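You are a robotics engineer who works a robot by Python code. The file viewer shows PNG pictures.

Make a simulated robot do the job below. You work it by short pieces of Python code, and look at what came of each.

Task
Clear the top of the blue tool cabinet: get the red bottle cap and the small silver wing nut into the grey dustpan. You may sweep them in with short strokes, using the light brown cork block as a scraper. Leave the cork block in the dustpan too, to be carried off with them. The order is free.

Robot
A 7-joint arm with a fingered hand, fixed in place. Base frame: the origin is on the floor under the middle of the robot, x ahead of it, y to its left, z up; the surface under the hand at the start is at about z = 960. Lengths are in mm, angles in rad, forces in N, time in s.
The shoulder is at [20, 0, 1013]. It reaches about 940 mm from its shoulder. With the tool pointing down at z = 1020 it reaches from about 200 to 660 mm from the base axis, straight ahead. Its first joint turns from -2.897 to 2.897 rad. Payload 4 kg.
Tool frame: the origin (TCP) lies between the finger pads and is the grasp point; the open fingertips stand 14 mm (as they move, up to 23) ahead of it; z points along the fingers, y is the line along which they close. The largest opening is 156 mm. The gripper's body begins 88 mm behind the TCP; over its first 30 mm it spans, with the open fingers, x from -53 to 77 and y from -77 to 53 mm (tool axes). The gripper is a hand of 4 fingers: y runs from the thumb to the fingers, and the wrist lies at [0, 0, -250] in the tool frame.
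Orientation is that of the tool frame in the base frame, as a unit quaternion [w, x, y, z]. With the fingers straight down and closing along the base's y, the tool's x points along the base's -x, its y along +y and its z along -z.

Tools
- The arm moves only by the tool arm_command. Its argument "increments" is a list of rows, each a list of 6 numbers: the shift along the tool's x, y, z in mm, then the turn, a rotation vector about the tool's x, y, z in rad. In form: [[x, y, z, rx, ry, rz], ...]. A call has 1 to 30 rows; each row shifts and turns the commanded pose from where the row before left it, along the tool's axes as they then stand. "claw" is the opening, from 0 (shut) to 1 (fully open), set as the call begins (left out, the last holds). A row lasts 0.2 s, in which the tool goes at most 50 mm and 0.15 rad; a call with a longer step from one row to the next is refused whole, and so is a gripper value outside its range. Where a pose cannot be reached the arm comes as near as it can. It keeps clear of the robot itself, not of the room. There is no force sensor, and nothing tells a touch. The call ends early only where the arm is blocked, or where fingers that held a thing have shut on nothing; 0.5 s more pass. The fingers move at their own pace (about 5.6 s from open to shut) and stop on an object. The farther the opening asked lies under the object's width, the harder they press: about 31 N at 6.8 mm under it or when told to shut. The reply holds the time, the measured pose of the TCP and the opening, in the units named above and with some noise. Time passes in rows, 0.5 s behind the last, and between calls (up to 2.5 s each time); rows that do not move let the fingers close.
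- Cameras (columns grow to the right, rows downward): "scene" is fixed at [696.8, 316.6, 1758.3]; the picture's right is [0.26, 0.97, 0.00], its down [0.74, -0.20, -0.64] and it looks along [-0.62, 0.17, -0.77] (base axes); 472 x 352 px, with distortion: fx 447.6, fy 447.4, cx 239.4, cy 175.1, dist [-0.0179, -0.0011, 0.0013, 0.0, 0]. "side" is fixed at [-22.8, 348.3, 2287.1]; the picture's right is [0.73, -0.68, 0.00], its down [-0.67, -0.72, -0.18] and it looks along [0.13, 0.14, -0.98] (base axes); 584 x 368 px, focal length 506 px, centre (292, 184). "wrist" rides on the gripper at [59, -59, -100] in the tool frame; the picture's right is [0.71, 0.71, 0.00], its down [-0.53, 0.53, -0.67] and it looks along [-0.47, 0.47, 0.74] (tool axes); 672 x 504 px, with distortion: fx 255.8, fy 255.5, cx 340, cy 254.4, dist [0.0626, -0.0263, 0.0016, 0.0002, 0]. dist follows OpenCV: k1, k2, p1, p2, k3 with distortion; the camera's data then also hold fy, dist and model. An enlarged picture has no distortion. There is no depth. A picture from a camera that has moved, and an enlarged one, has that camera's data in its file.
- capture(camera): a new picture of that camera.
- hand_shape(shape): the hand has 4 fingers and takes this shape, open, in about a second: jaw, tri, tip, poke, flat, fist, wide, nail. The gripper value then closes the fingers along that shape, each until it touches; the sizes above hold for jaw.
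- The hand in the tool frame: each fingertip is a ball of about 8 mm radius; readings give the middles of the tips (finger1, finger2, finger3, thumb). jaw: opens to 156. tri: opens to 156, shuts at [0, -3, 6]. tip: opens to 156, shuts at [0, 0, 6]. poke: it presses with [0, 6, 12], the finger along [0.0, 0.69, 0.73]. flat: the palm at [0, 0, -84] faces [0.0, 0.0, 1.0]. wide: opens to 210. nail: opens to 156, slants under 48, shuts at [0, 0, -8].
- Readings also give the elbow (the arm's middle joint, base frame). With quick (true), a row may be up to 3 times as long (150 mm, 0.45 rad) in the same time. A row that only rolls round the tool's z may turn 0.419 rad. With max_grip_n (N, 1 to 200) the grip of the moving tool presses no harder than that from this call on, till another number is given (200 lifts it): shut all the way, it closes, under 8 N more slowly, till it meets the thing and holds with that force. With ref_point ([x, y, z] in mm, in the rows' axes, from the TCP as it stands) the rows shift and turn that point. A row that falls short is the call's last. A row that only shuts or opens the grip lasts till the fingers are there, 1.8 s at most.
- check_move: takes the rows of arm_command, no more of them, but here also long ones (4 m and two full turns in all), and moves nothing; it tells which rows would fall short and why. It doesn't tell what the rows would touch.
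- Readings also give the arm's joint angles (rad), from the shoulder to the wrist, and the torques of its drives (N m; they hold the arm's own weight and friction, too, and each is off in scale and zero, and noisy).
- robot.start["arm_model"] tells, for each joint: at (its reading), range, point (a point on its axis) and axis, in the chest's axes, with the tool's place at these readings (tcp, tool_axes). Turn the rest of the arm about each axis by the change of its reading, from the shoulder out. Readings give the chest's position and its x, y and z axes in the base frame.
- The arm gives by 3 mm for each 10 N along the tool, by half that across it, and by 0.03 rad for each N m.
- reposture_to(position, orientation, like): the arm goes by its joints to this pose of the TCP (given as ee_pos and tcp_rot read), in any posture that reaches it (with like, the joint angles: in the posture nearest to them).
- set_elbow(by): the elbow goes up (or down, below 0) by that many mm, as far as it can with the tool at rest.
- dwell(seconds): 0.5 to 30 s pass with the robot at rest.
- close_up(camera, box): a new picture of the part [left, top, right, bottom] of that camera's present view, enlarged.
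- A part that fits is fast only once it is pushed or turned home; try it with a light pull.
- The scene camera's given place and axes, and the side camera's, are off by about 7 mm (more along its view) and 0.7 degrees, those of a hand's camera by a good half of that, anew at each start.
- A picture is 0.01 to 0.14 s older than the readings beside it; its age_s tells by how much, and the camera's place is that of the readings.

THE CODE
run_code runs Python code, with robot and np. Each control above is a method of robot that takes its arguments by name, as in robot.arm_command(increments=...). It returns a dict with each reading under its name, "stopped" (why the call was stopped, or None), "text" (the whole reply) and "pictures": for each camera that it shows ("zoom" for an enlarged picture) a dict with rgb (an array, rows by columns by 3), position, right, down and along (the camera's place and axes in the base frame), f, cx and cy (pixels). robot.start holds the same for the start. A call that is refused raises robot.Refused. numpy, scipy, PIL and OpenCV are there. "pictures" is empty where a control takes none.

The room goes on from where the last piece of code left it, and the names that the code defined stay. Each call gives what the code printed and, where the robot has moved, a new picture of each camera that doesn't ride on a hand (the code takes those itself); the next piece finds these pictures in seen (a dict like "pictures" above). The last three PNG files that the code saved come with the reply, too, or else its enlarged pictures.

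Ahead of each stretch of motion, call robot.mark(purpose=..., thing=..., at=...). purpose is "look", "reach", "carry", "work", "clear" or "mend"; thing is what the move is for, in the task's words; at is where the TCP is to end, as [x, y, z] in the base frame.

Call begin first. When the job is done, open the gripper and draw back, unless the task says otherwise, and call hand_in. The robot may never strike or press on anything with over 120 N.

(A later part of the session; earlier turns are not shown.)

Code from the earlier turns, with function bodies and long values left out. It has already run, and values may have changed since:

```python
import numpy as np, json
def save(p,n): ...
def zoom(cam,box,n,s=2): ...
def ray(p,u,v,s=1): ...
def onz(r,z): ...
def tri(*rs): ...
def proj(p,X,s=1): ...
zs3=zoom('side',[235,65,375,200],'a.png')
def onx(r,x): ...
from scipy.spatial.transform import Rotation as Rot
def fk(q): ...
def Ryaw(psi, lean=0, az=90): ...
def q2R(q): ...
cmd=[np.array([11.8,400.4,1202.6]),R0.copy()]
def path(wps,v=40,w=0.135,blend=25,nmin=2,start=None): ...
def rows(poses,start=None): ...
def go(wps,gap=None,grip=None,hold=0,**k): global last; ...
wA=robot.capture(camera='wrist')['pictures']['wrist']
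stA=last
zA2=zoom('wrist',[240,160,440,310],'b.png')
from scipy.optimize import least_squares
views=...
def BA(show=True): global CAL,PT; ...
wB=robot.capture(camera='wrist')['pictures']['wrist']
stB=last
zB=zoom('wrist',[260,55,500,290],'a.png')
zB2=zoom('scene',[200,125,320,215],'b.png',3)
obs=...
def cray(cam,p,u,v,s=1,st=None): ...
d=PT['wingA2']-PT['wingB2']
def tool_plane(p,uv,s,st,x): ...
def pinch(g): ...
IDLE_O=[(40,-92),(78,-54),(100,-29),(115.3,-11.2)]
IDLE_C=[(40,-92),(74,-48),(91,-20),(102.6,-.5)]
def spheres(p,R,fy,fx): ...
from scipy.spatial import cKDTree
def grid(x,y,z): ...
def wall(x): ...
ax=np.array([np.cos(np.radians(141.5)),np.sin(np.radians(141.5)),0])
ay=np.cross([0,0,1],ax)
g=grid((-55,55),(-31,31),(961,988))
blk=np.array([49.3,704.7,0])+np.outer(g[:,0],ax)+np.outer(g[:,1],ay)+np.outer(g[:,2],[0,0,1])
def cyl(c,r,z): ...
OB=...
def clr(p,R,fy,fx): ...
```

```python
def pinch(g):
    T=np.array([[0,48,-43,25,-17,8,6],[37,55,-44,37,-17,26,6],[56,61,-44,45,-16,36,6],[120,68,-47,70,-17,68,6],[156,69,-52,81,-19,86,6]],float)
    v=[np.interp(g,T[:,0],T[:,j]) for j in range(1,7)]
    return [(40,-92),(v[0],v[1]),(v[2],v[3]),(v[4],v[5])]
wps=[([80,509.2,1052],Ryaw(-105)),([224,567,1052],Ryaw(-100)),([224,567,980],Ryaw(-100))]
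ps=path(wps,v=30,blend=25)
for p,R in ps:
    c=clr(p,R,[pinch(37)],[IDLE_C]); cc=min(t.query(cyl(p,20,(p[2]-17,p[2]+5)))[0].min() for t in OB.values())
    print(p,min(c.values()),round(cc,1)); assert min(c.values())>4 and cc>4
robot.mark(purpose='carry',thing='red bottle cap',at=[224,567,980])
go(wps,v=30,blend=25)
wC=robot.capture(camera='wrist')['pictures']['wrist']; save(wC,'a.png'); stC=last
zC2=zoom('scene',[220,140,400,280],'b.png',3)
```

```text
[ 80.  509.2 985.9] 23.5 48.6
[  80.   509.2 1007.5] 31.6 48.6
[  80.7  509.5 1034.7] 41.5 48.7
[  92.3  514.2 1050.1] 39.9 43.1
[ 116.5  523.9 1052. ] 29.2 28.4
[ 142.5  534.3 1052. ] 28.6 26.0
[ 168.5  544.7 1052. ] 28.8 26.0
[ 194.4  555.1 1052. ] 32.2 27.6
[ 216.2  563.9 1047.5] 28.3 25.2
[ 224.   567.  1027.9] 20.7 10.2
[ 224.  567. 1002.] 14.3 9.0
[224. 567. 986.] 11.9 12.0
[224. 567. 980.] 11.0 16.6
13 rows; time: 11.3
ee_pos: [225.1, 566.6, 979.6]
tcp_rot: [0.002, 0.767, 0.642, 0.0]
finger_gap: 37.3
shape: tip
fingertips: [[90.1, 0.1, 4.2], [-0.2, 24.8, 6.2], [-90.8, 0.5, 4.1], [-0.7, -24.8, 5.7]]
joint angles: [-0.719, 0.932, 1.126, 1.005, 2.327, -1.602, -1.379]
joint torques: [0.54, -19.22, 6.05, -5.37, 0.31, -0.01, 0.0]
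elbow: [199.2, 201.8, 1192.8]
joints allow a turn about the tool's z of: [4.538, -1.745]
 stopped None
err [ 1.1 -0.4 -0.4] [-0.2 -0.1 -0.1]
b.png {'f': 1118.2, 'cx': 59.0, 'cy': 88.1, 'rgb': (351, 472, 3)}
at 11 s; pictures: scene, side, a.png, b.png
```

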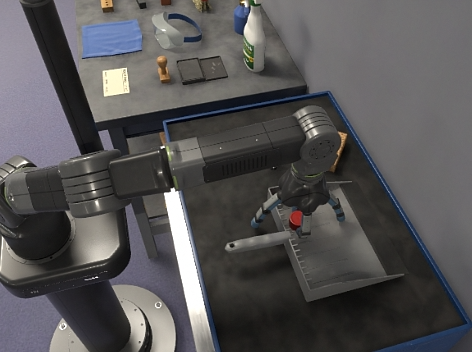

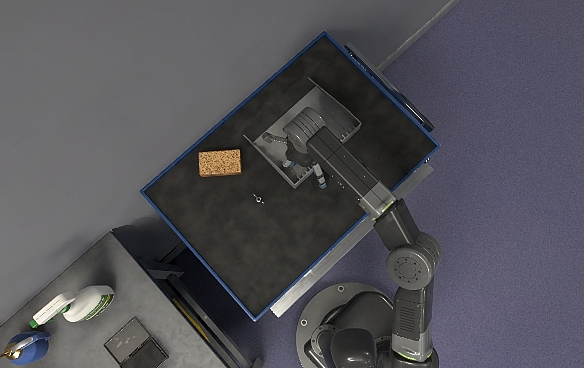

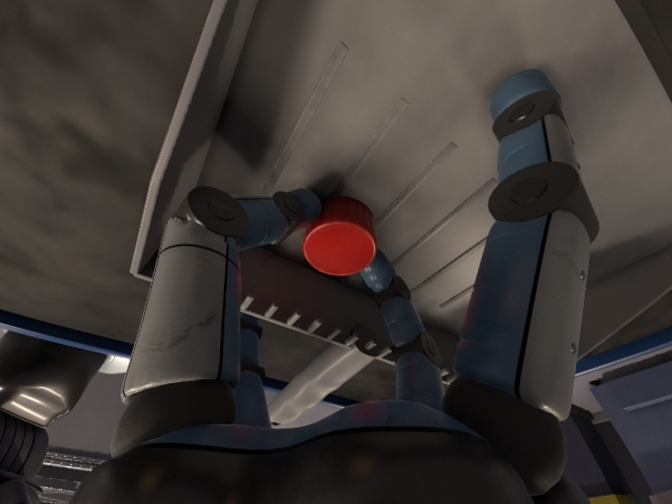

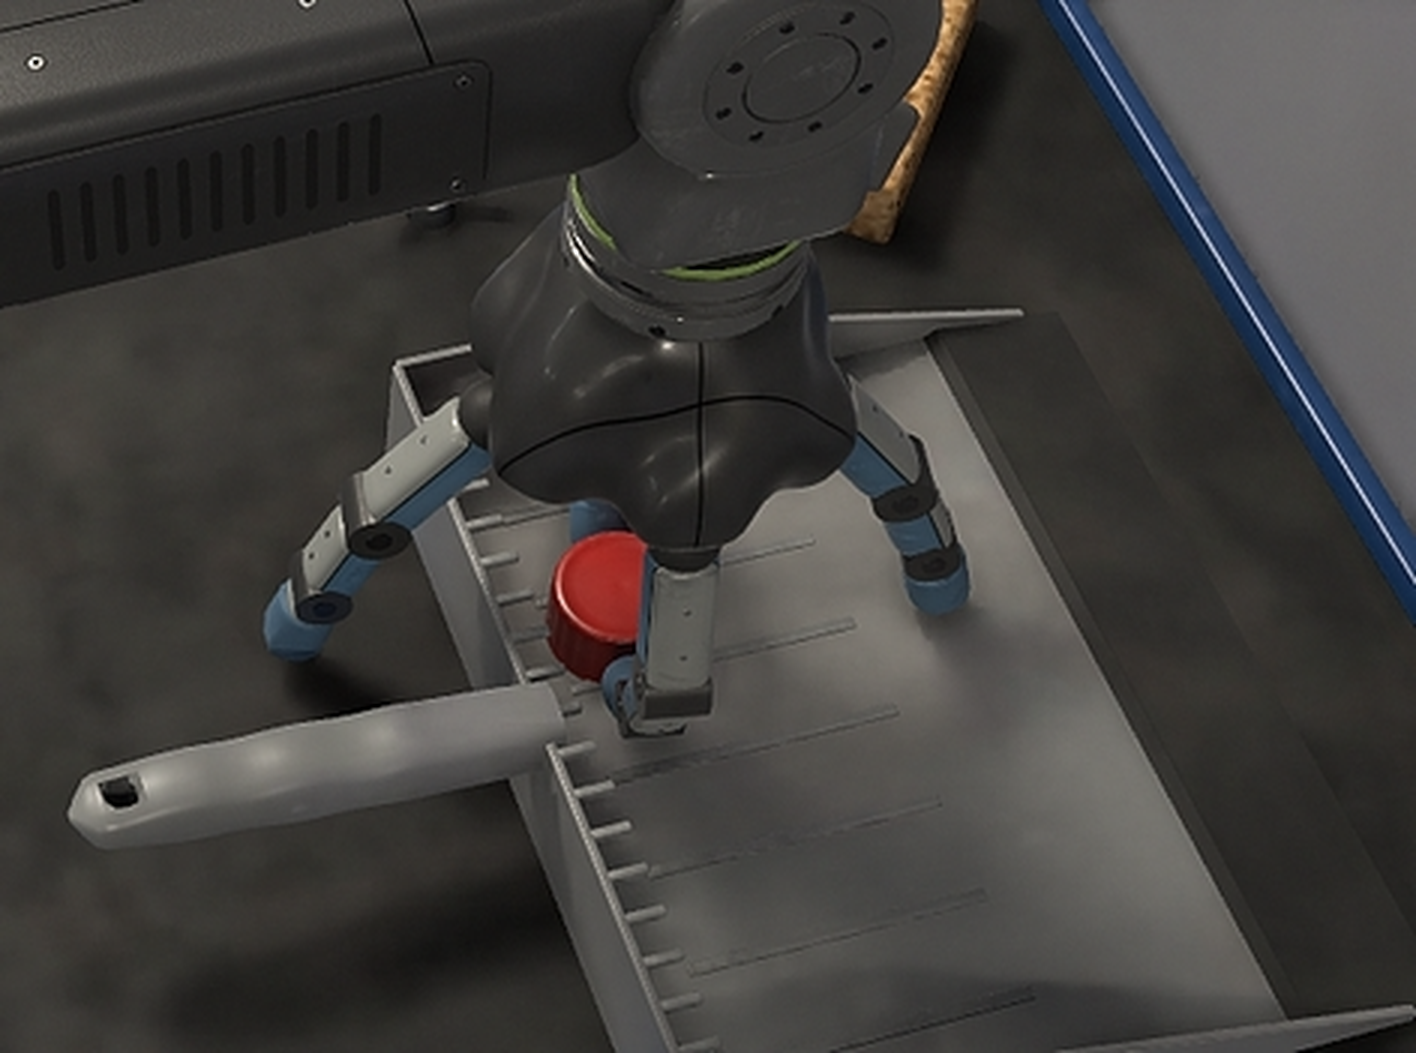

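```python
zN=zoom('side',[228,178,288,220],'c.png')
robot.mark(purpose='clear',thing='red bottle cap',at=[224,567,980])
go([],gap=48,hold=1)
wps=[([224,567,1050],Ryaw(-100)),([90,564.5,1050],Ryaw(-117)),([59.7,564.2,1018],Ryaw(-119))]
for p,R in path(wps,v=32,blend=22):
    c=clr(p,R,[pinch(48)],[IDLE_C,IDLE_O,pinch(156)]); print(p,min(c.values())); assert min(c.values())>4
robot.mark(purpose='reach',thing='silver wing nut',at=[60,564,975])
go(wps,v=32,blend=22)
wD=robot.capture(camera='wrist')['pictures']['wrist']; save(wD,'a.png'); stD=last
zD=zoom('wrist',[260,140,440,290],'b.png')
```

```text
c.png {'f': 4429.5, 'cx': 589.9, 'cy': 52.6, 'rgb': (368, 584, 3)}
1 rows; time: 12.9
ee_pos: [224.8, 566.6, 979.5]
tcp_rot: [0.002, 0.767, 0.642, 0.001]
finger_gap: 48.3
shape: tip
fingertips: [[114.5, 0.7, -11.7], [0.8, 31.7, 6.2], [-113.8, 0.5, -11.0], [0.6, -31.9, 6.0]]
joint angles: [-0.719, 0.932, 1.126, 1.007, 2.327, -1.6, -1.379]
joint torques: [0.22, -19.36, 5.96, -5.78, 0.25, -0.09, 0.03]
elbow: [199.2, 201.8, 1192.8]
joints allow a turn about the tool's z of: [4.538, -1.745]
 stopped None
err [ 0.8 -0.4 -0.5] [-0.1 -0.2 -0.1]
[224.  567.  990.1] 11.6
[ 224.   567.  1014.7] 15.1
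[ 220.1  566.9 1042.5] 24.5
[ 195.8  566.5 1050. ] 28.9
[ 164.   565.9 1050. ] 29.5
[ 132.2  565.3 1050. ] 27.8
[ 101.   564.7 1048.9] 30.0
[  76.9  564.4 1036.1] 39.4
[  64.4  564.2 1023. ] 32.9
[  59.7  564.2 1018. ] 27.2
10 rows; time: 15.4
ee_pos: [59.2, 565.4, 1019.1]
tcp_rot: [0.0, 0.862, 0.507, 0.001]
finger_gap: 48.3
shape: tip
fingertips: [[113.1, -0.3, -9.3], [0.8, 31.7, 6.2], [-114.8, 0.1, -10.3], [0.6, -31.9, 6.0]]
joint angles: [-0.906, 0.78, 1.122, 1.14, 2.454, -1.59, -0.768]
joint torques: [0.17, -16.76, 5.72, -6.28, 0.27, -0.01, 0.05]
elbow: [142.3, 208.1, 1233.5]
joints allow a turn about the tool's z of: [3.84, -2.443]
 stopped None
err [-0.5  1.2  1.1] [ 0.1 -0.1 -0.1]
b.png {'f': 867.4, 'cx': 302.8, 'cy': 384.8, 'rgb': (506, 672, 3)}
at 15 s; pictures: scene, side, c.png, a.png, b.png
```

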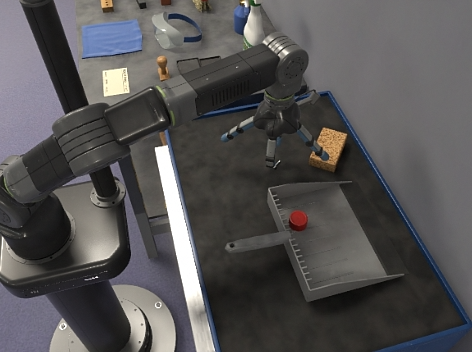

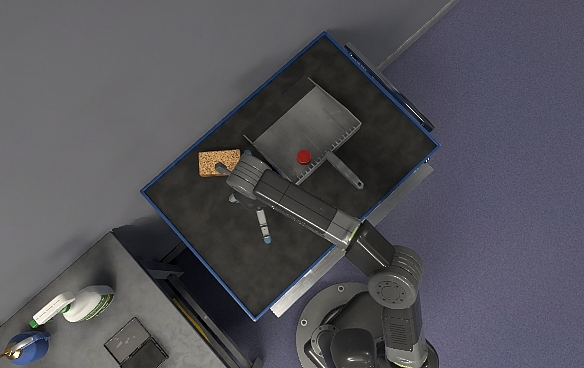

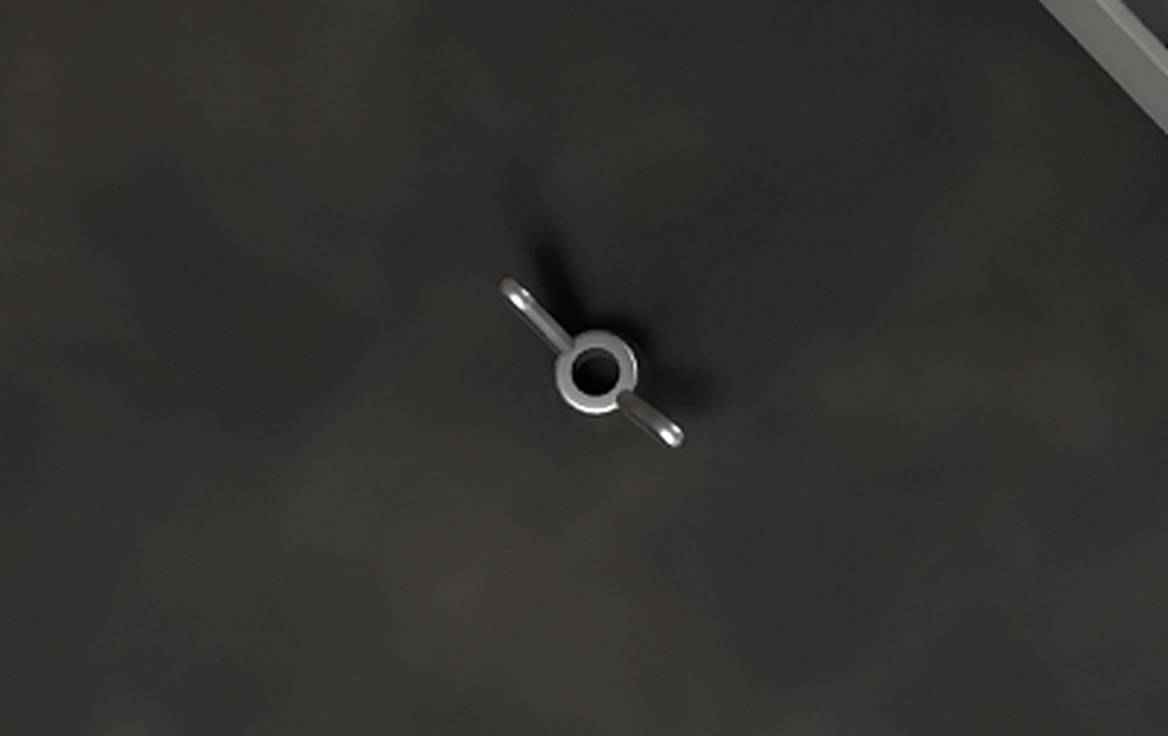

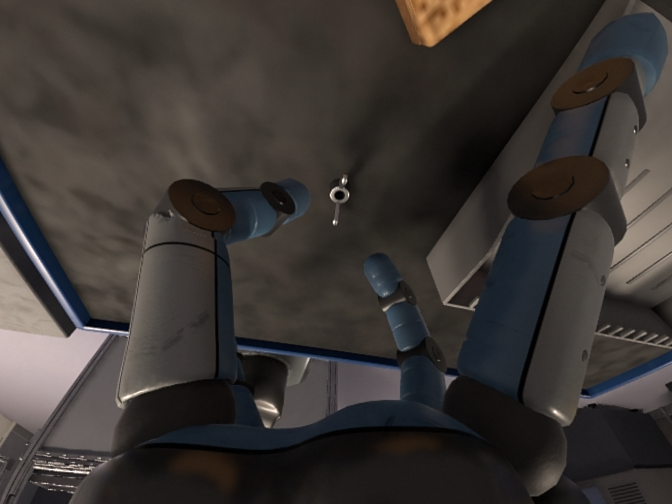

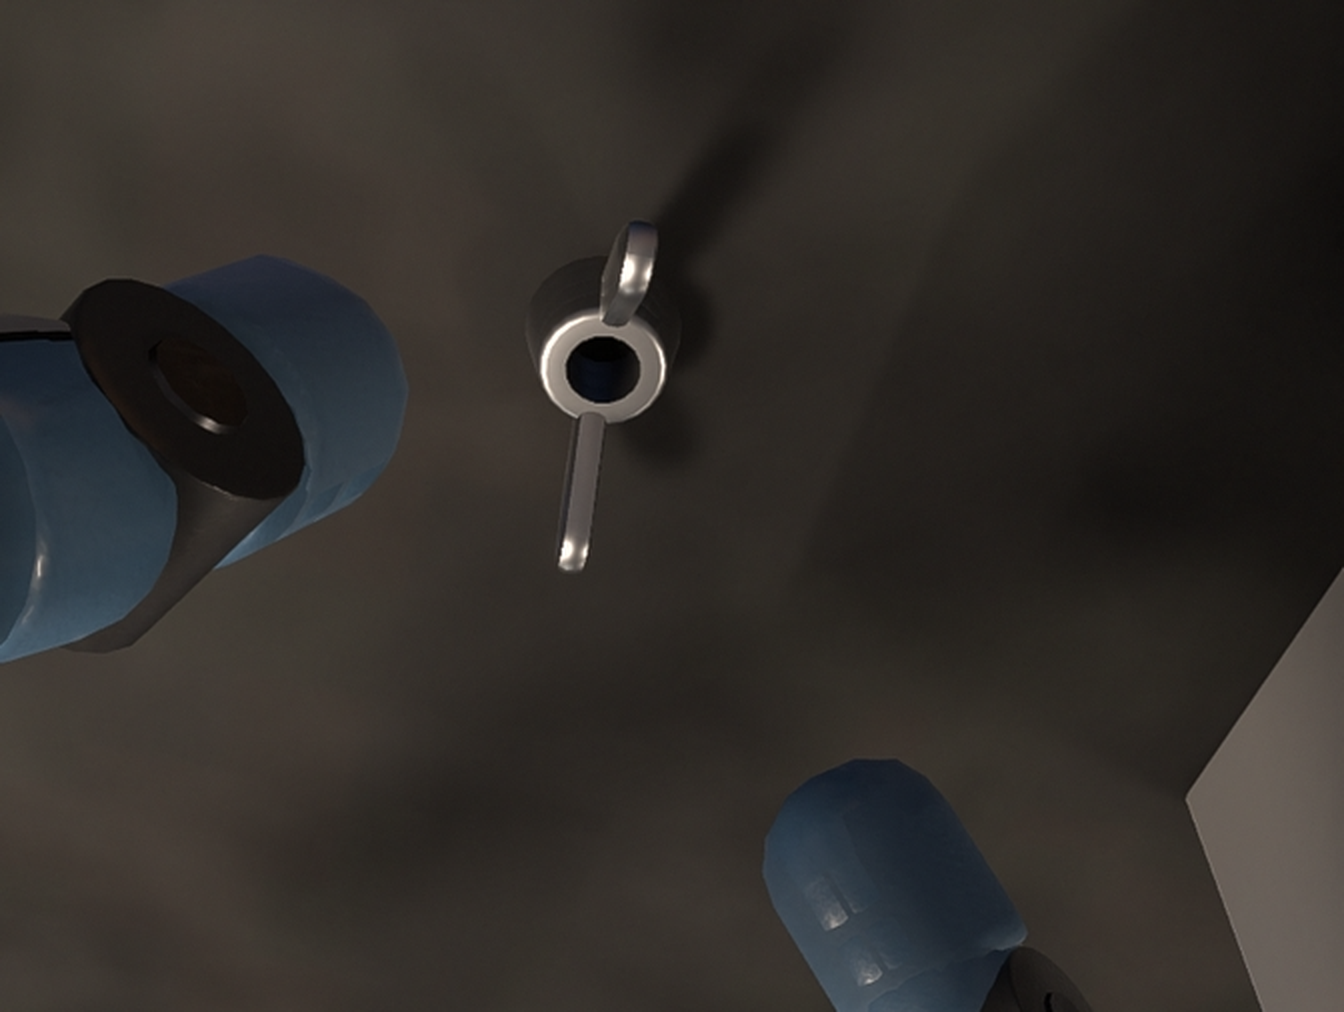

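```python
views['D']=(np.array(stD['ee_pos']),q2R(stD['tcp_rot']))
for k,(a,b) in {'nut2':[(603,369),(596,371)],'wingA2':[(636,268),(514,294)],'wingB2':[(573,556),(672,435)]}.items():
    obs+=[('wrist','D',zD,a,2,k,.3 if k=='nut2' else .6),('side',None,zN,b,2,k,.5)]
obs+=[('wrist','D',zD,(1186,799),2,'cornerbot',.7)]
BA()
OB['cap']=cKDTree(cyl((225,565),20,(962,985)))
SAG=[(40,-92),(62,-42),(72,-11),(76,11)]
for p,y,l in [((190,625),-150,0),((190,622),-160,0),((190,622),-170,0),((186,618),-160,0),((186,618),-150,0),((186,618),-140,0),((186,622),-165,0)]:
    R=Ryaw(y,l,75);print(p,y,clr([*p,978],R,[pinch(12),pinch(26)],[IDLE_O,IDLE_C,pinch(156)]),np.linalg.norm(np.array([*p,978])-250*R[:,2]-[20,0,1013]).round())
```

```text
cost 29.57994687547385 110
scene [ 0.4 -4.2 -0.4] [-0.26, -0.43, -0.14]
side [ 3.4 -4.  -7.1] [0.42, -0.12, -0.1]
wrist [ 2.1 -0.2 -4.2] [0.13, -0.19, -0.14]
0 [ 0.   0.2 -0.2] [-0.06, 0.02, -0.03]
A [ 0.1 -0.2  0.1] [-0.07, -0.02, 0.02]
B [-0.   0.1  0.1] [-0.02, -0.04, 0.0]
D [-0.2 -0.1  0. ] [-0.01, 0.03, 0.03]
BL [-11.1 714.7 987.6] [1.3 1.2 2.2]
BLbot [-10.7 713.1 963.1] [1.1 1.7 2.7]
BR [ 73.5 647.3 987.7] [0.9 1.  1.6]
BRbot [ 72.2 648.4 961.1] [0.9 1.  1.7]
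TL(-x..,+y) [ 26.4 761.9 988. ] [1.4 1.3 2.3]
TR [110.8 694.8 988.5] [1.  1.1 1.6]
TRbot [111.7 696.1 962.3] [1.1 1.3 1.7]
captop [ 80.2 509.3 981.4] [0.5 0.5 0.9]
cornerRtop [ 389.9  524.6 1008. ] [1.2 1.4 2.5]
cornerbot [149.7 522.1 960.3] [0.5 0.6 0.8]
cornertop [ 150.   522.7 1008.6] [0.5 0.5 0.8]
edgeL [148.9 735.5 960.1] [1.1 1.2 1.7]
edgeR [389.2 736.7 960.9] [1.3 1.5 1.8]
hole [ 271.5  411.1 1019.3] [1.6 1.1 2.4]
lipL [155.5 688.4 969.9] [1.  1.1 1.7]
lipR [385.2 690.2 968.4] [1.3 1.4 1.8]
nut2 [ 59.8 564.5 969.2] [0.5 0.6 1. ]
nuttop [121.7 540.7 969.8] [0.5 0.6 1. ]
pantip [148.3 723.9 963.5] [1.1 1.2 1.7]
rib1 [180.3 631.4 963.3] [0.9 1.  1.6]
rib2 [210.3 631.8 963.1] [1.  1.  1.6]
rib4 [270.3 632.2 963.3] [1.  1.1 1.6]
rib6 [329.1 632.3 963.6] [1.1 1.2 1.6]
rib7 [359.3 632.1 963.9] [1.1 1.3 1.7]
tipR [389.5 724.8 963.8] [1.3 1.4 1.8]
wingA [120.5 556.2 979. ] [0.5 0.6 0.9]
wingA2 [ 58.4 579.7 978.4] [0.6 0.6 1. ]
wingB [124.4 524.8 979. ] [0.5 0.5 0.9]
wingB2 [ 61.3 548.4 978.6] [0.5 0.6 0.9]
(190, 625) -150 {'L': 13.4, 'R': 88.5, 'back': 43.7, 'comb': 33.1, 'handle': 51.2, 'ridge': 6.0, 'block': 55.3, 'cap': 9.0} 682.0
(190, 622) -160 {'L': 18.2, 'R': 79.4, 'back': 37.0, 'comb': 26.7, 'handle': 52.4, 'ridge': 23.6, 'block': 53.7, 'cap': 8.0} 680.0
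(190, 622) -170 {'L': 23.4, 'R': 74.0, 'back': 34.7, 'comb': 24.6, 'handle': 58.1, 'ridge': 31.3, 'block': 35.6, 'cap': 10.5} 680.0
(186, 618) -160 {'L': 14.0, 'R': 83.4, 'back': 33.1, 'comb': 23.1, 'handle': 53.1, 'ridge': 27.4, 'block': 55.8, 'cap': 8.0} 675.0
(186, 618) -150 {'L': 9.0, 'R': 92.2, 'back': 36.9, 'comb': 26.6, 'handle': 49.0, 'ridge': 12.1, 'block': 55.2, 'cap': 6.3} 675.0
(186, 618) -140 {'L': 4.7, 'R': 104.3, 'back': 35.8, 'comb': 31.5, 'handle': 47.6, 'ridge': 0.9, 'block': 52.7, 'cap': 6.0} 675.0
(186, 622) -165 {'L': 16.9, 'R': 80.2, 'back': 35.6, 'comb': 25.4, 'handle': 58.3, 'ridge': 31.8, 'block': 43.7, 'cap': 11.5} 679.0
at 15 s; pictures: none, as the robot has not moved
```

```python
robot.mark(purpose='reach',thing='silver wing nut',at=[60,564,975])
go([([60.6,563.2,975.3],Ryaw(-118))],gap=28,v=12)
wE=robot.capture(camera='wrist')['pictures']['wrist']; save(wE,'a.png'); stE=last
zE=zoom('wrist',[260,160,420,280],'b.png')
zE2=zoom('scene',[215,115,335,205],'c.png',3)
```

```text
6 rows; time: 17.2
ee_pos: [61.3, 563.2, 975.8]
tcp_rot: [0.001, 0.858, 0.513, 0.0]
finger_gap: 27.5
shape: tip
fingertips: [[114.4, -0.2, -10.6], [-0.5, 21.8, 5.9], [-113.7, -0.3, -10.3], [0.5, -22.5, 5.6]]
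joint angles: [-0.866, 0.803, 1.119, 1.251, 2.435, -1.491, -0.756]
joint torques: [0.41, -17.27, 6.13, -6.37, 0.24, -0.05, 0.03]
elbow: [153.9, 209.2, 1225.2]
joints allow a turn about the tool's z of: [3.84, -2.443]
 stopped None
err [0.7 0.  0.5] [-0.1 -0.1 -0.2]
b.png {'f': 1081.4, 'cx': 335.9, 'cy': 397.1, 'rgb': (506, 672, 3)}
c.png {'f': 1741.5, 'cx': 97.2, 'cy': 234.2, 'rgb': (351, 472, 3)}
at 17 s; pictures: scene, side, a.png, b.png, c.png
```

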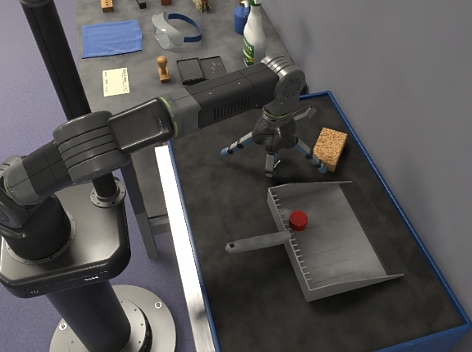

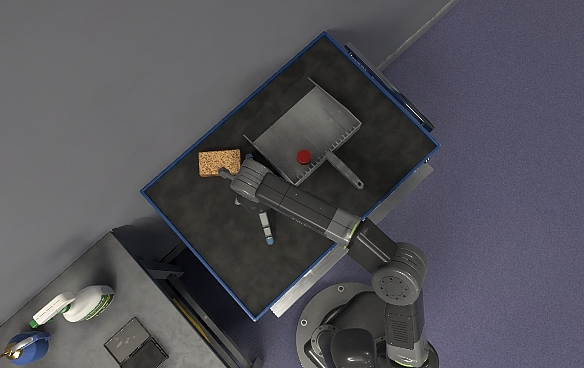

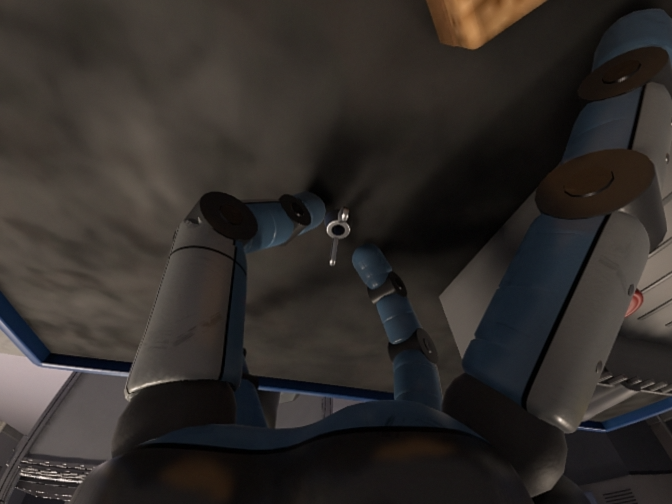

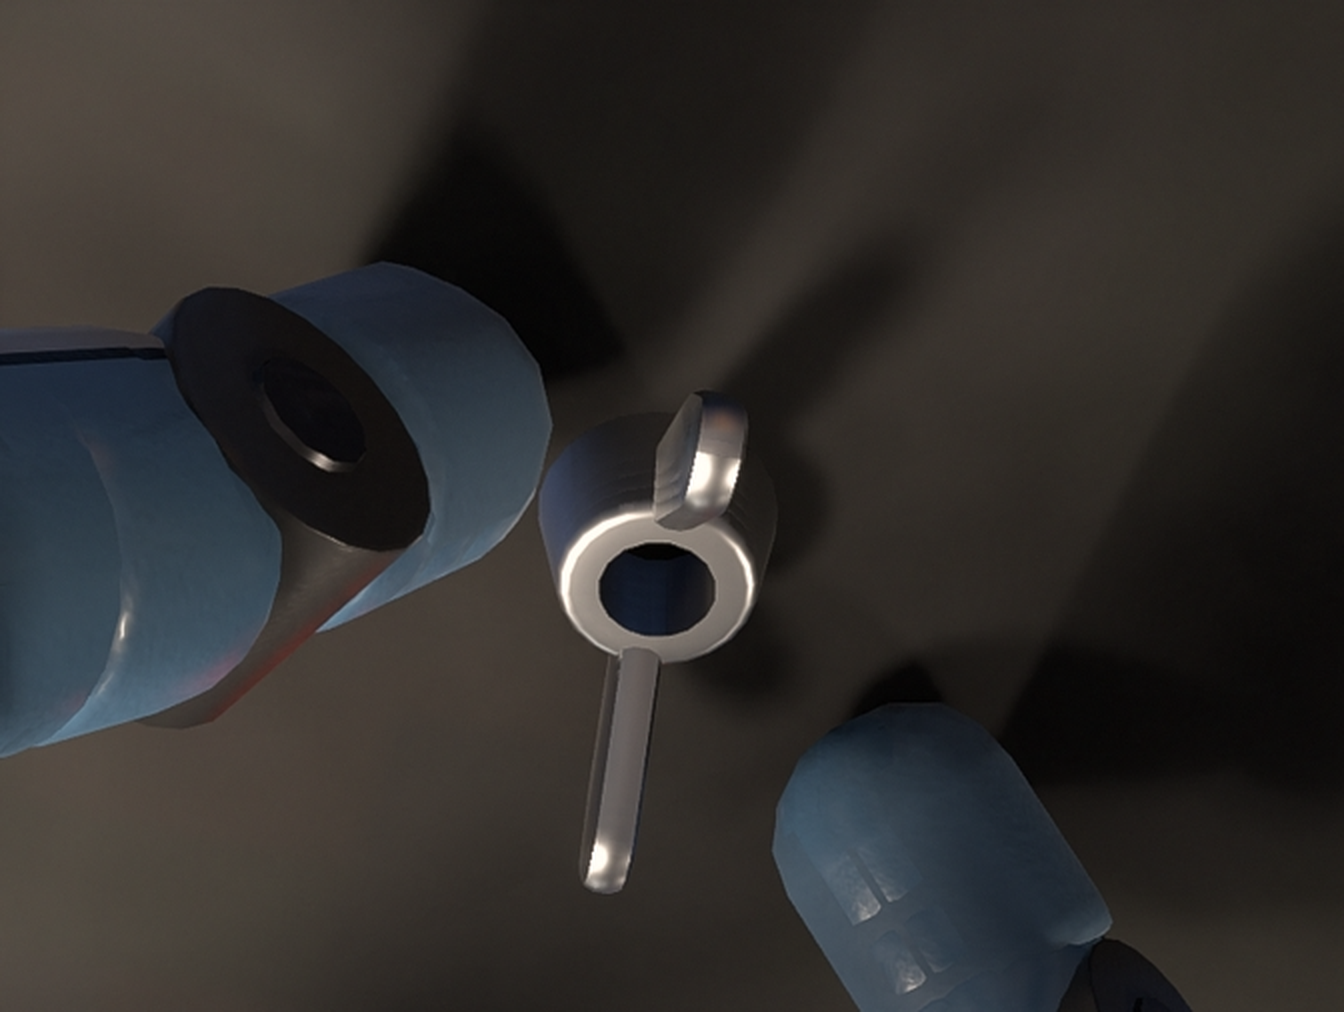

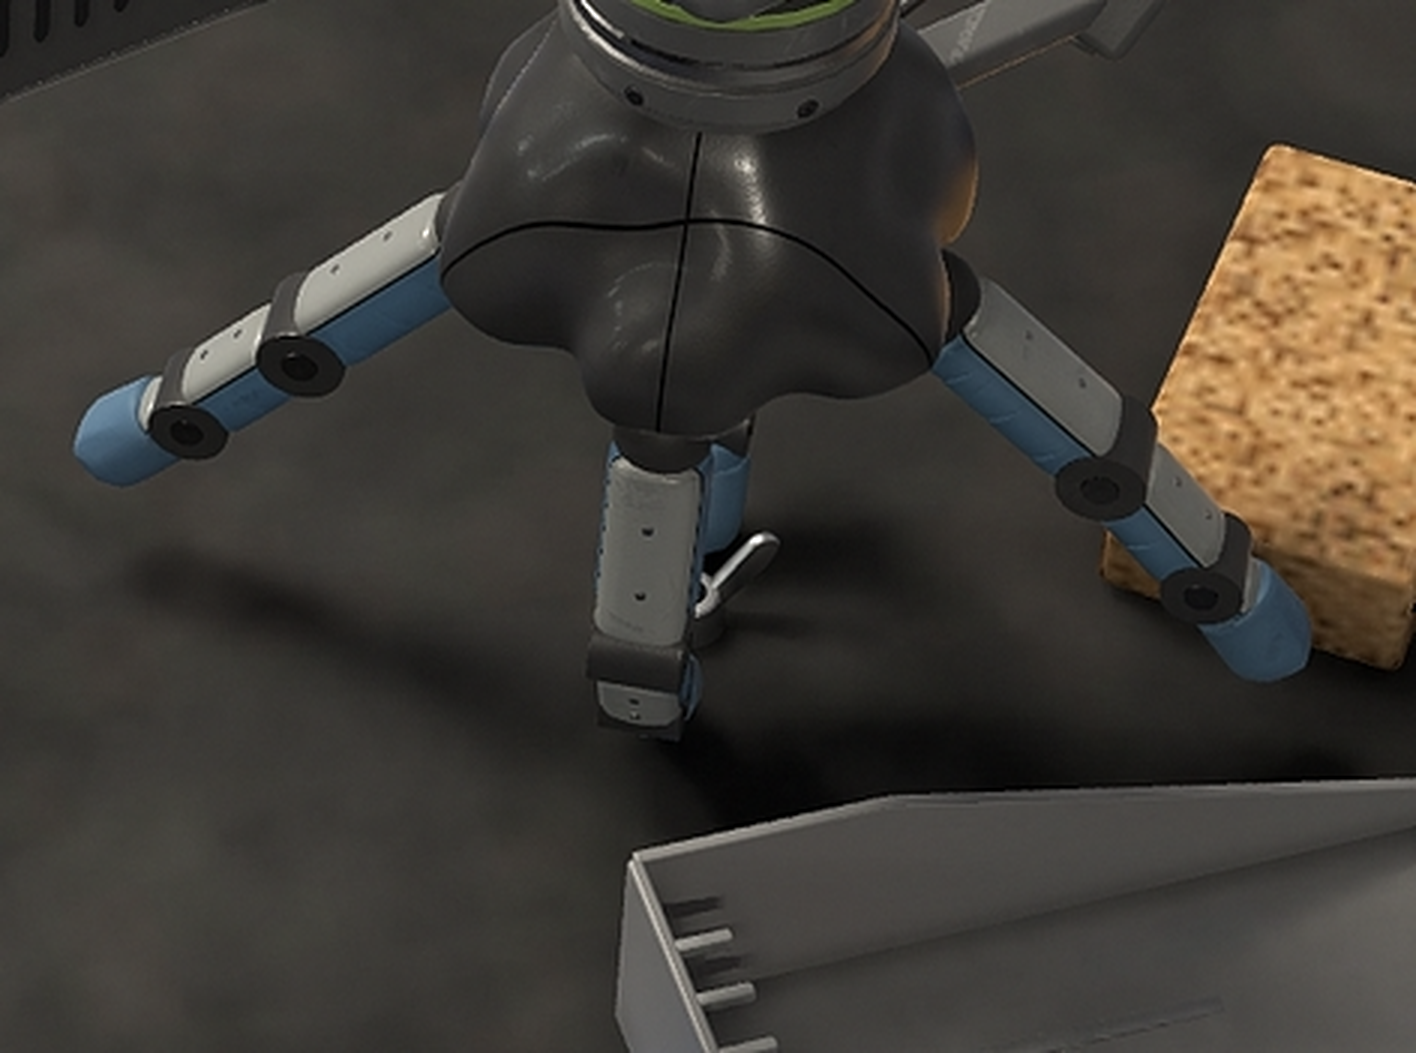

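```python
views['E']=(np.array(stE['ee_pos']),q2R(stE['tcp_rot']))
obs+=[('wrist','E',zE,(657,588),2,'nut2',.3),('wrist','E',wE,(439.5,295),1,'cornerbot',.8),('wrist','E',zE,(893,822),2,('E',[0,22,6]),1),('wrist','E',zE,(408,420),2,('E',[0,-22,6]),1)]
import io,contextlib
with contextlib.redirect_stdout(io.StringIO()): BA()
p,R=views['E'];print(PT['nut2'],PT['cornerbot'],CAL['wrist'][0],R.T@(PT['nut2']-p-CAL['E'][0]))
for z in (968.5,969.5,970.5): print(z,R.T@(onz(cray('wrist',zE,657,588,2),z)-p))
```

```text
[ 59.8 564.7 969.1] [149.7 522.3 959.9] [ 2.3 -0.7 -3.5] [ 0.7 -1.8  6.6]
968.5 [ 0.2 -1.2  7.3]
969.5 [ 0.8 -1.8  6.3]
970.5 [ 1.3 -2.3  5.3]
at 17 s; pictures: none, as the robot has not moved
```

```python
tgt=cmd[0]+cmd[1]@np.array([0.6,-1.6,1.4])
go([(tgt,cmd[1])],gap=0,grip=10,nmin=1,hold=4)
wF=robot.capture(camera='wrist')['pictures']['wrist']; save(wF,'a.png'); stF=last
zF=zoom('wrist',[260,160,420,280],'b.png')
```

```text
5 rows; time: 18.8
ee_pos: [59.7, 563.0, 975.2]
tcp_rot: [0.001, 0.858, 0.513, 0.0]
finger_gap: 9.9
shape: tip
fingertips: [[105.5, 0.7, -2.9], [0.2, 12.0, 5.1], [-103.0, -0.8, -1.9], [-0.4, -9.7, 5.1]]
joint angles: [-0.871, 0.808, 1.115, 1.248, 2.431, -1.491, -0.752]
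joint torques: [-0.02, -16.85, 5.62, -6.37, 0.22, -0.18, 0.0]
elbow: [153.6, 209.6, 1229.3]
joints allow a turn about the tool's z of: [3.84, -2.443]
 stopped None
err [ 0.2 -1.5  1.3] [-0.1 -0.1 -0.2]
b.png {'f': 1081.4, 'cx': 335.9, 'cy': 397.1, 'rgb': (506, 672, 3)}
at 19 s; pictures: scene, side, a.png, b.png
```

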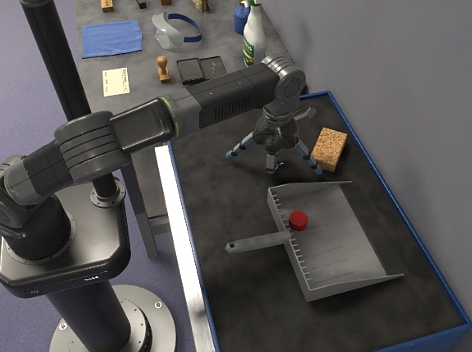

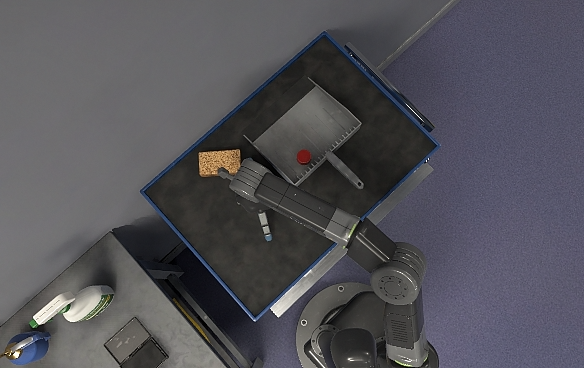

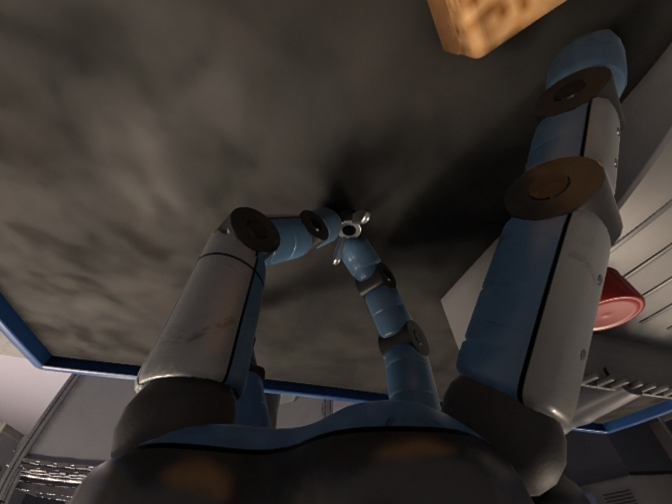

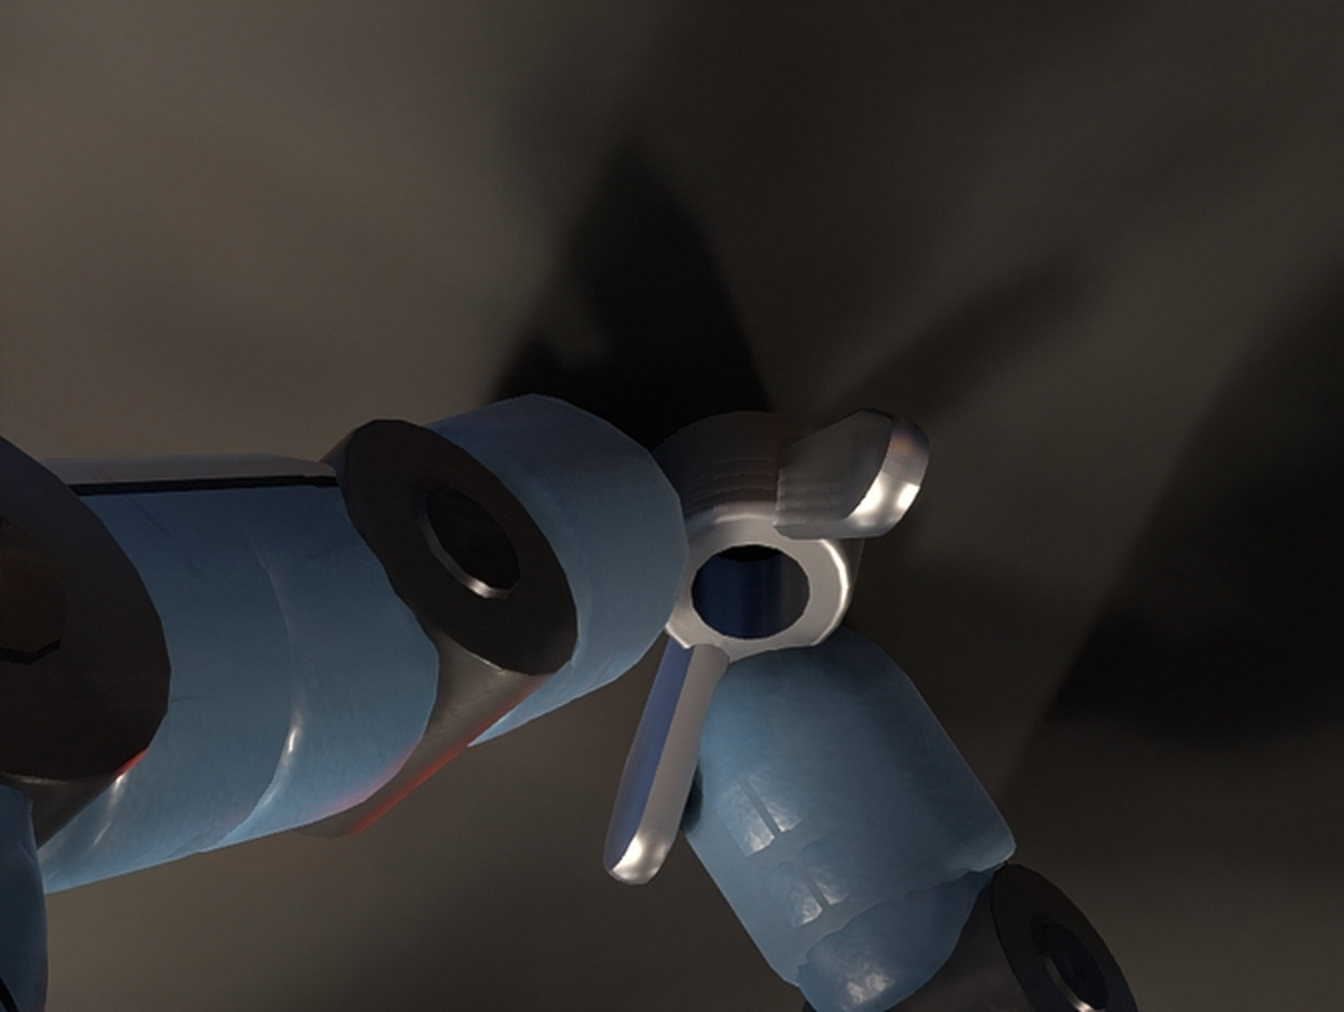

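```python
robot.mark(purpose='carry',thing='silver wing nut',at=[186,621,978])
go([(cmd[0]+[0,0,28],cmd[1])],v=9)
wG=robot.capture(camera='wrist')['pictures']['wrist']; save(wG,'a.png')
zG=zoom('wrist',[260,160,420,280],'b.png')
```

```text
6 rows; time: 20.6
ee_pos: [60.5, 564.8, 1002.8]
tcp_rot: [0.001, 0.858, 0.513, 0.0]
finger_gap: 8.3
shape: tip
fingertips: [[96.2, 0.0, 1.6], [0.9, 7.8, 3.9], [-96.8, 0.9, 2.6], [-0.1, -7.2, 4.9]]
joint angles: [-0.888, 0.792, 1.129, 1.183, 2.442, -1.555, -0.771]
joint torques: [0.23, -16.81, 5.92, -6.65, 0.21, -0.12, 0.02]
elbow: [146.4, 208.7, 1229.9]
joints allow a turn about the tool's z of: [3.84, -2.443]
 stopped None
err [1.  0.3 0.9] [-0.1 -0.1 -0.2]
b.png {'f': 1081.4, 'cx': 335.9, 'cy': 397.1, 'rgb': (506, 672, 3)}
at 21 s; pictures: scene, side, a.png, b.png
```

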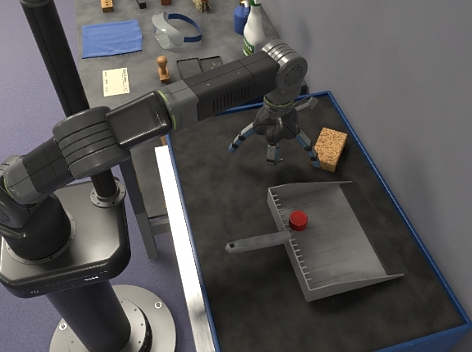

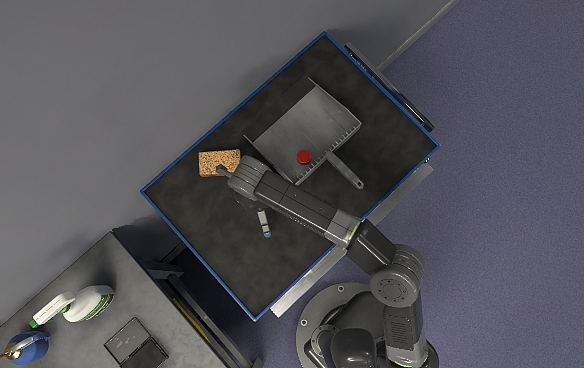

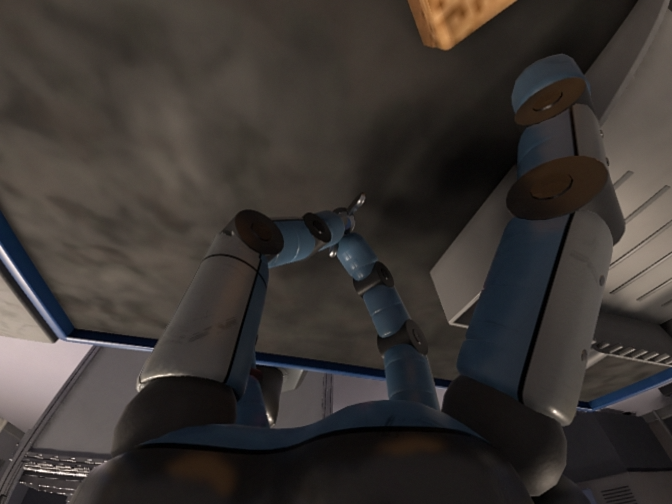

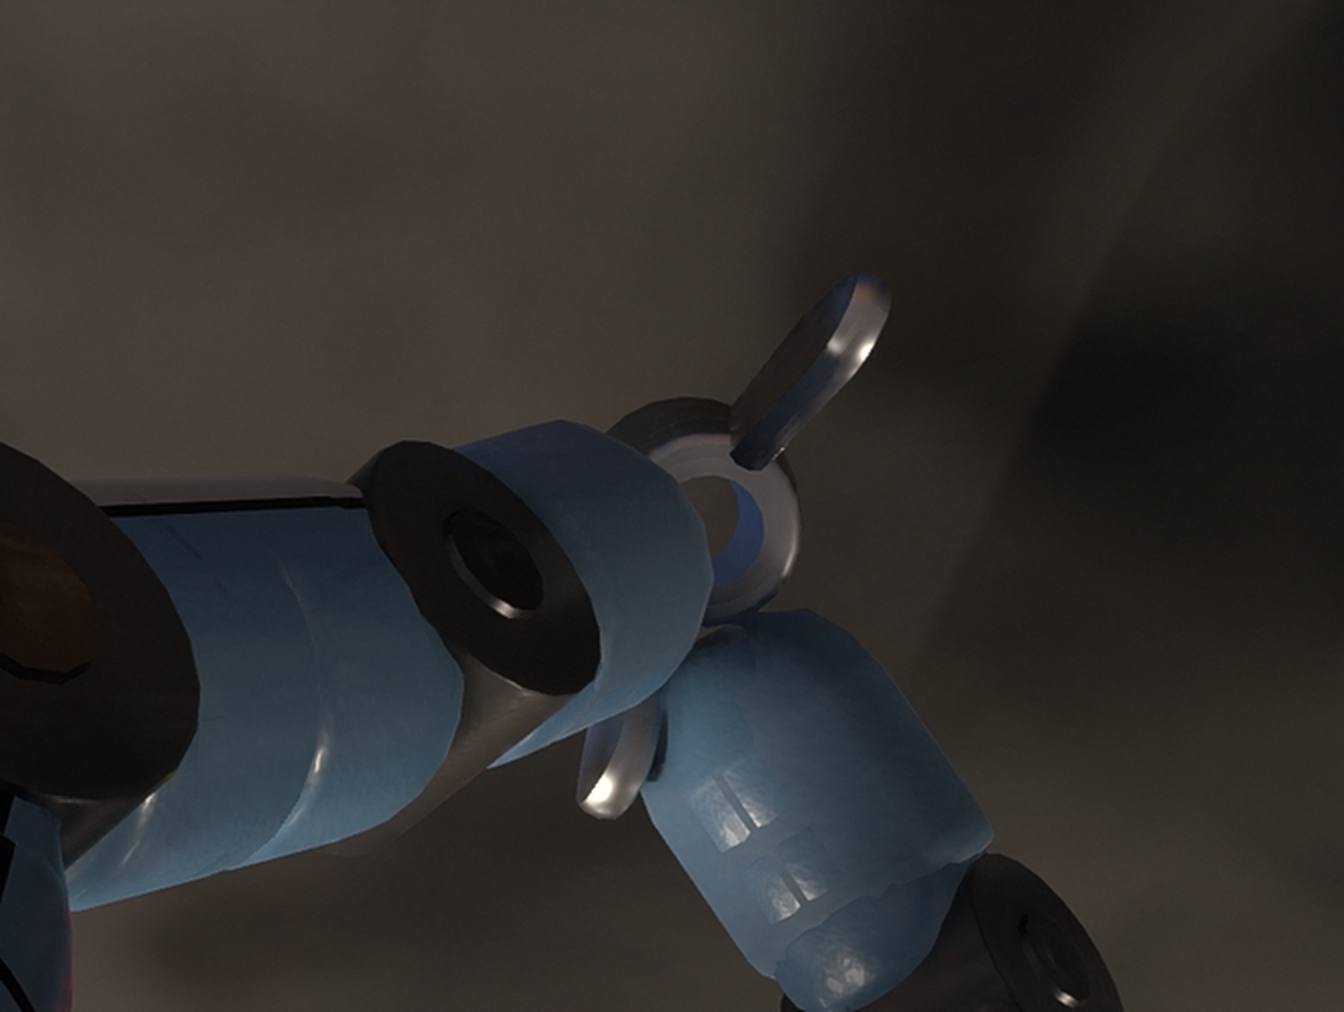

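```python
zG2=zoom('wrist',[260,160,420,280],'a.png')
zG3=zoom('scene',[245,135,305,180],'b.png',2)
print(np.abs(zG2['rgb'].astype(float)-zG['rgb']).mean())
```

```text
a.png {'f': 1081.4, 'cx': 335.9, 'cy': 397.1, 'rgb': (506, 672, 3)}
b.png {'f': 3483.2, 'cx': -41.3, 'cy': 312.3, 'rgb': (351, 472, 3)}
0.8891643531589184
at 21 s; pictures: a.png, b.png
```

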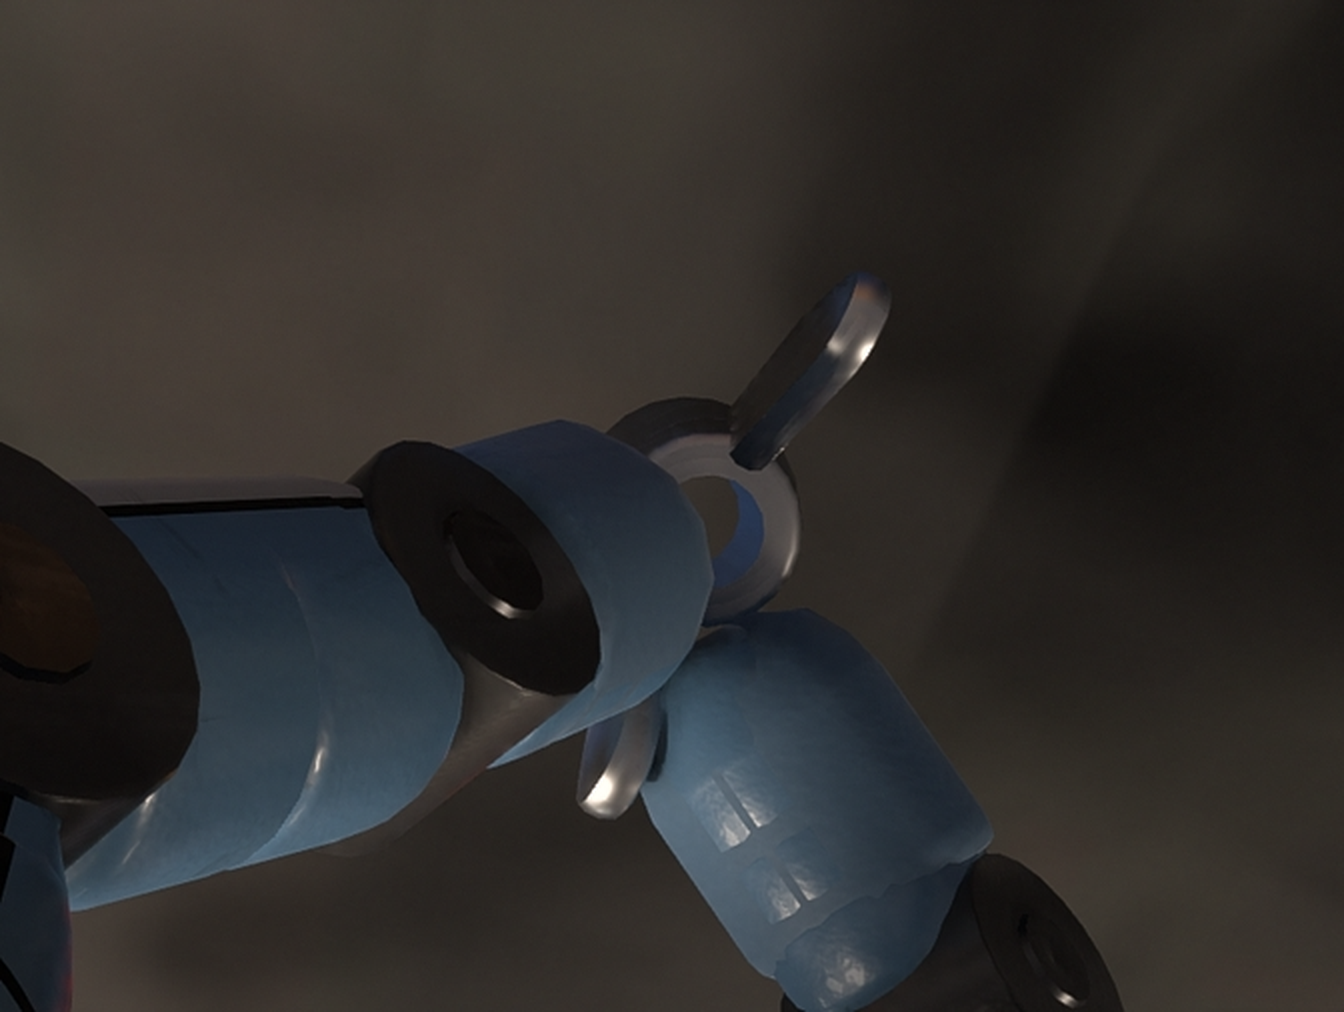

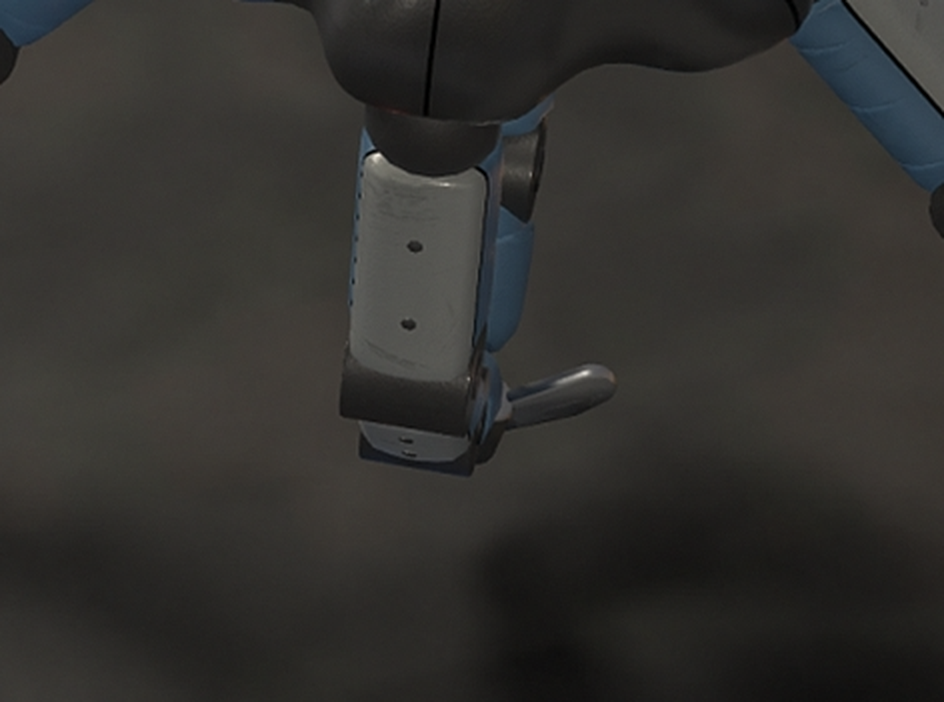

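```python
def tray(cam,p,uv,s,st):
    o,d=cray(cam,p,*uv,s,st);R=q2R(st['tcp_rot']);return R.T@(o-st['ee_pos']),R.T@d
stG=last
print('free wing',tri(tray('wrist',zG,(852,345),2,stG),tray('scene',zG3,(598,376),2,stG)))
for nm,p,st,uvs in (('F',zF,stF,[(750,592),(890,497),(635,858),(797,530),(700,652)]),('G',zG,stG,[(710,532),(852,345),(603,795),(753,462)])):
    M=np.array([[0,0,0],[15.7,0,-9.3],[-15.7,0,-9.3],[4.6,0,0],[-4.6,0,0]])[:len(uvs)]
    rs=[tray('wrist',p,uv,2,st) for uv in uvs]
    def f(x):
        X=x[:3]+Rot.from_rotvec(x[3:]).apply(M)
        o=[np.cross(a-o,d) for a,(o,d) in zip(X,rs)]
        if nm=='G':
            oo,dd=tray('scene',zG3,(598,376),2,stG);o.append(np.cross(X[1]-oo,dd)*.3)
        else: o.append([(x[2]-6)*.3])
        return np.r_[np.concatenate(o),x[3]*.3]
    s=least_squares(f,[0,0,8,0,0,0]);Q=Rot.from_rotvec(s.x[3:]);print(nm,s.x[:3],np.degrees(s.x[3:]),s.cost,'pinch in nut frame',Q.inv().apply(np.array([0.3,0,5])-s.x[:3]))
    print('lowest',max((s.x[:3]+Q.apply([7.5*np.cos(a),7.5*np.sin(a),9.3]))[2] for a in np.linspace(0,6.3,30)))
```

```text
free wing (array([20. , -4.5, 10.7]), [0.3, 0.3])
F [ 7.5 -0.1  5.6] [  1.1   0.6 -17.3] 0.9249927863501042 pinch in nut frame [-6.9 -2.1 -0.7]
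lowest 15.104436008876732
G [ 3.3  0.5 12.7] [ -8.1 -18.4 -16. ] 0.6481100311082273 pinch in nut frame [-5.2 -0.6 -6.5]
lowest 24.046673518918034
at 21 s; pictures: none, as the robot has not moved
```

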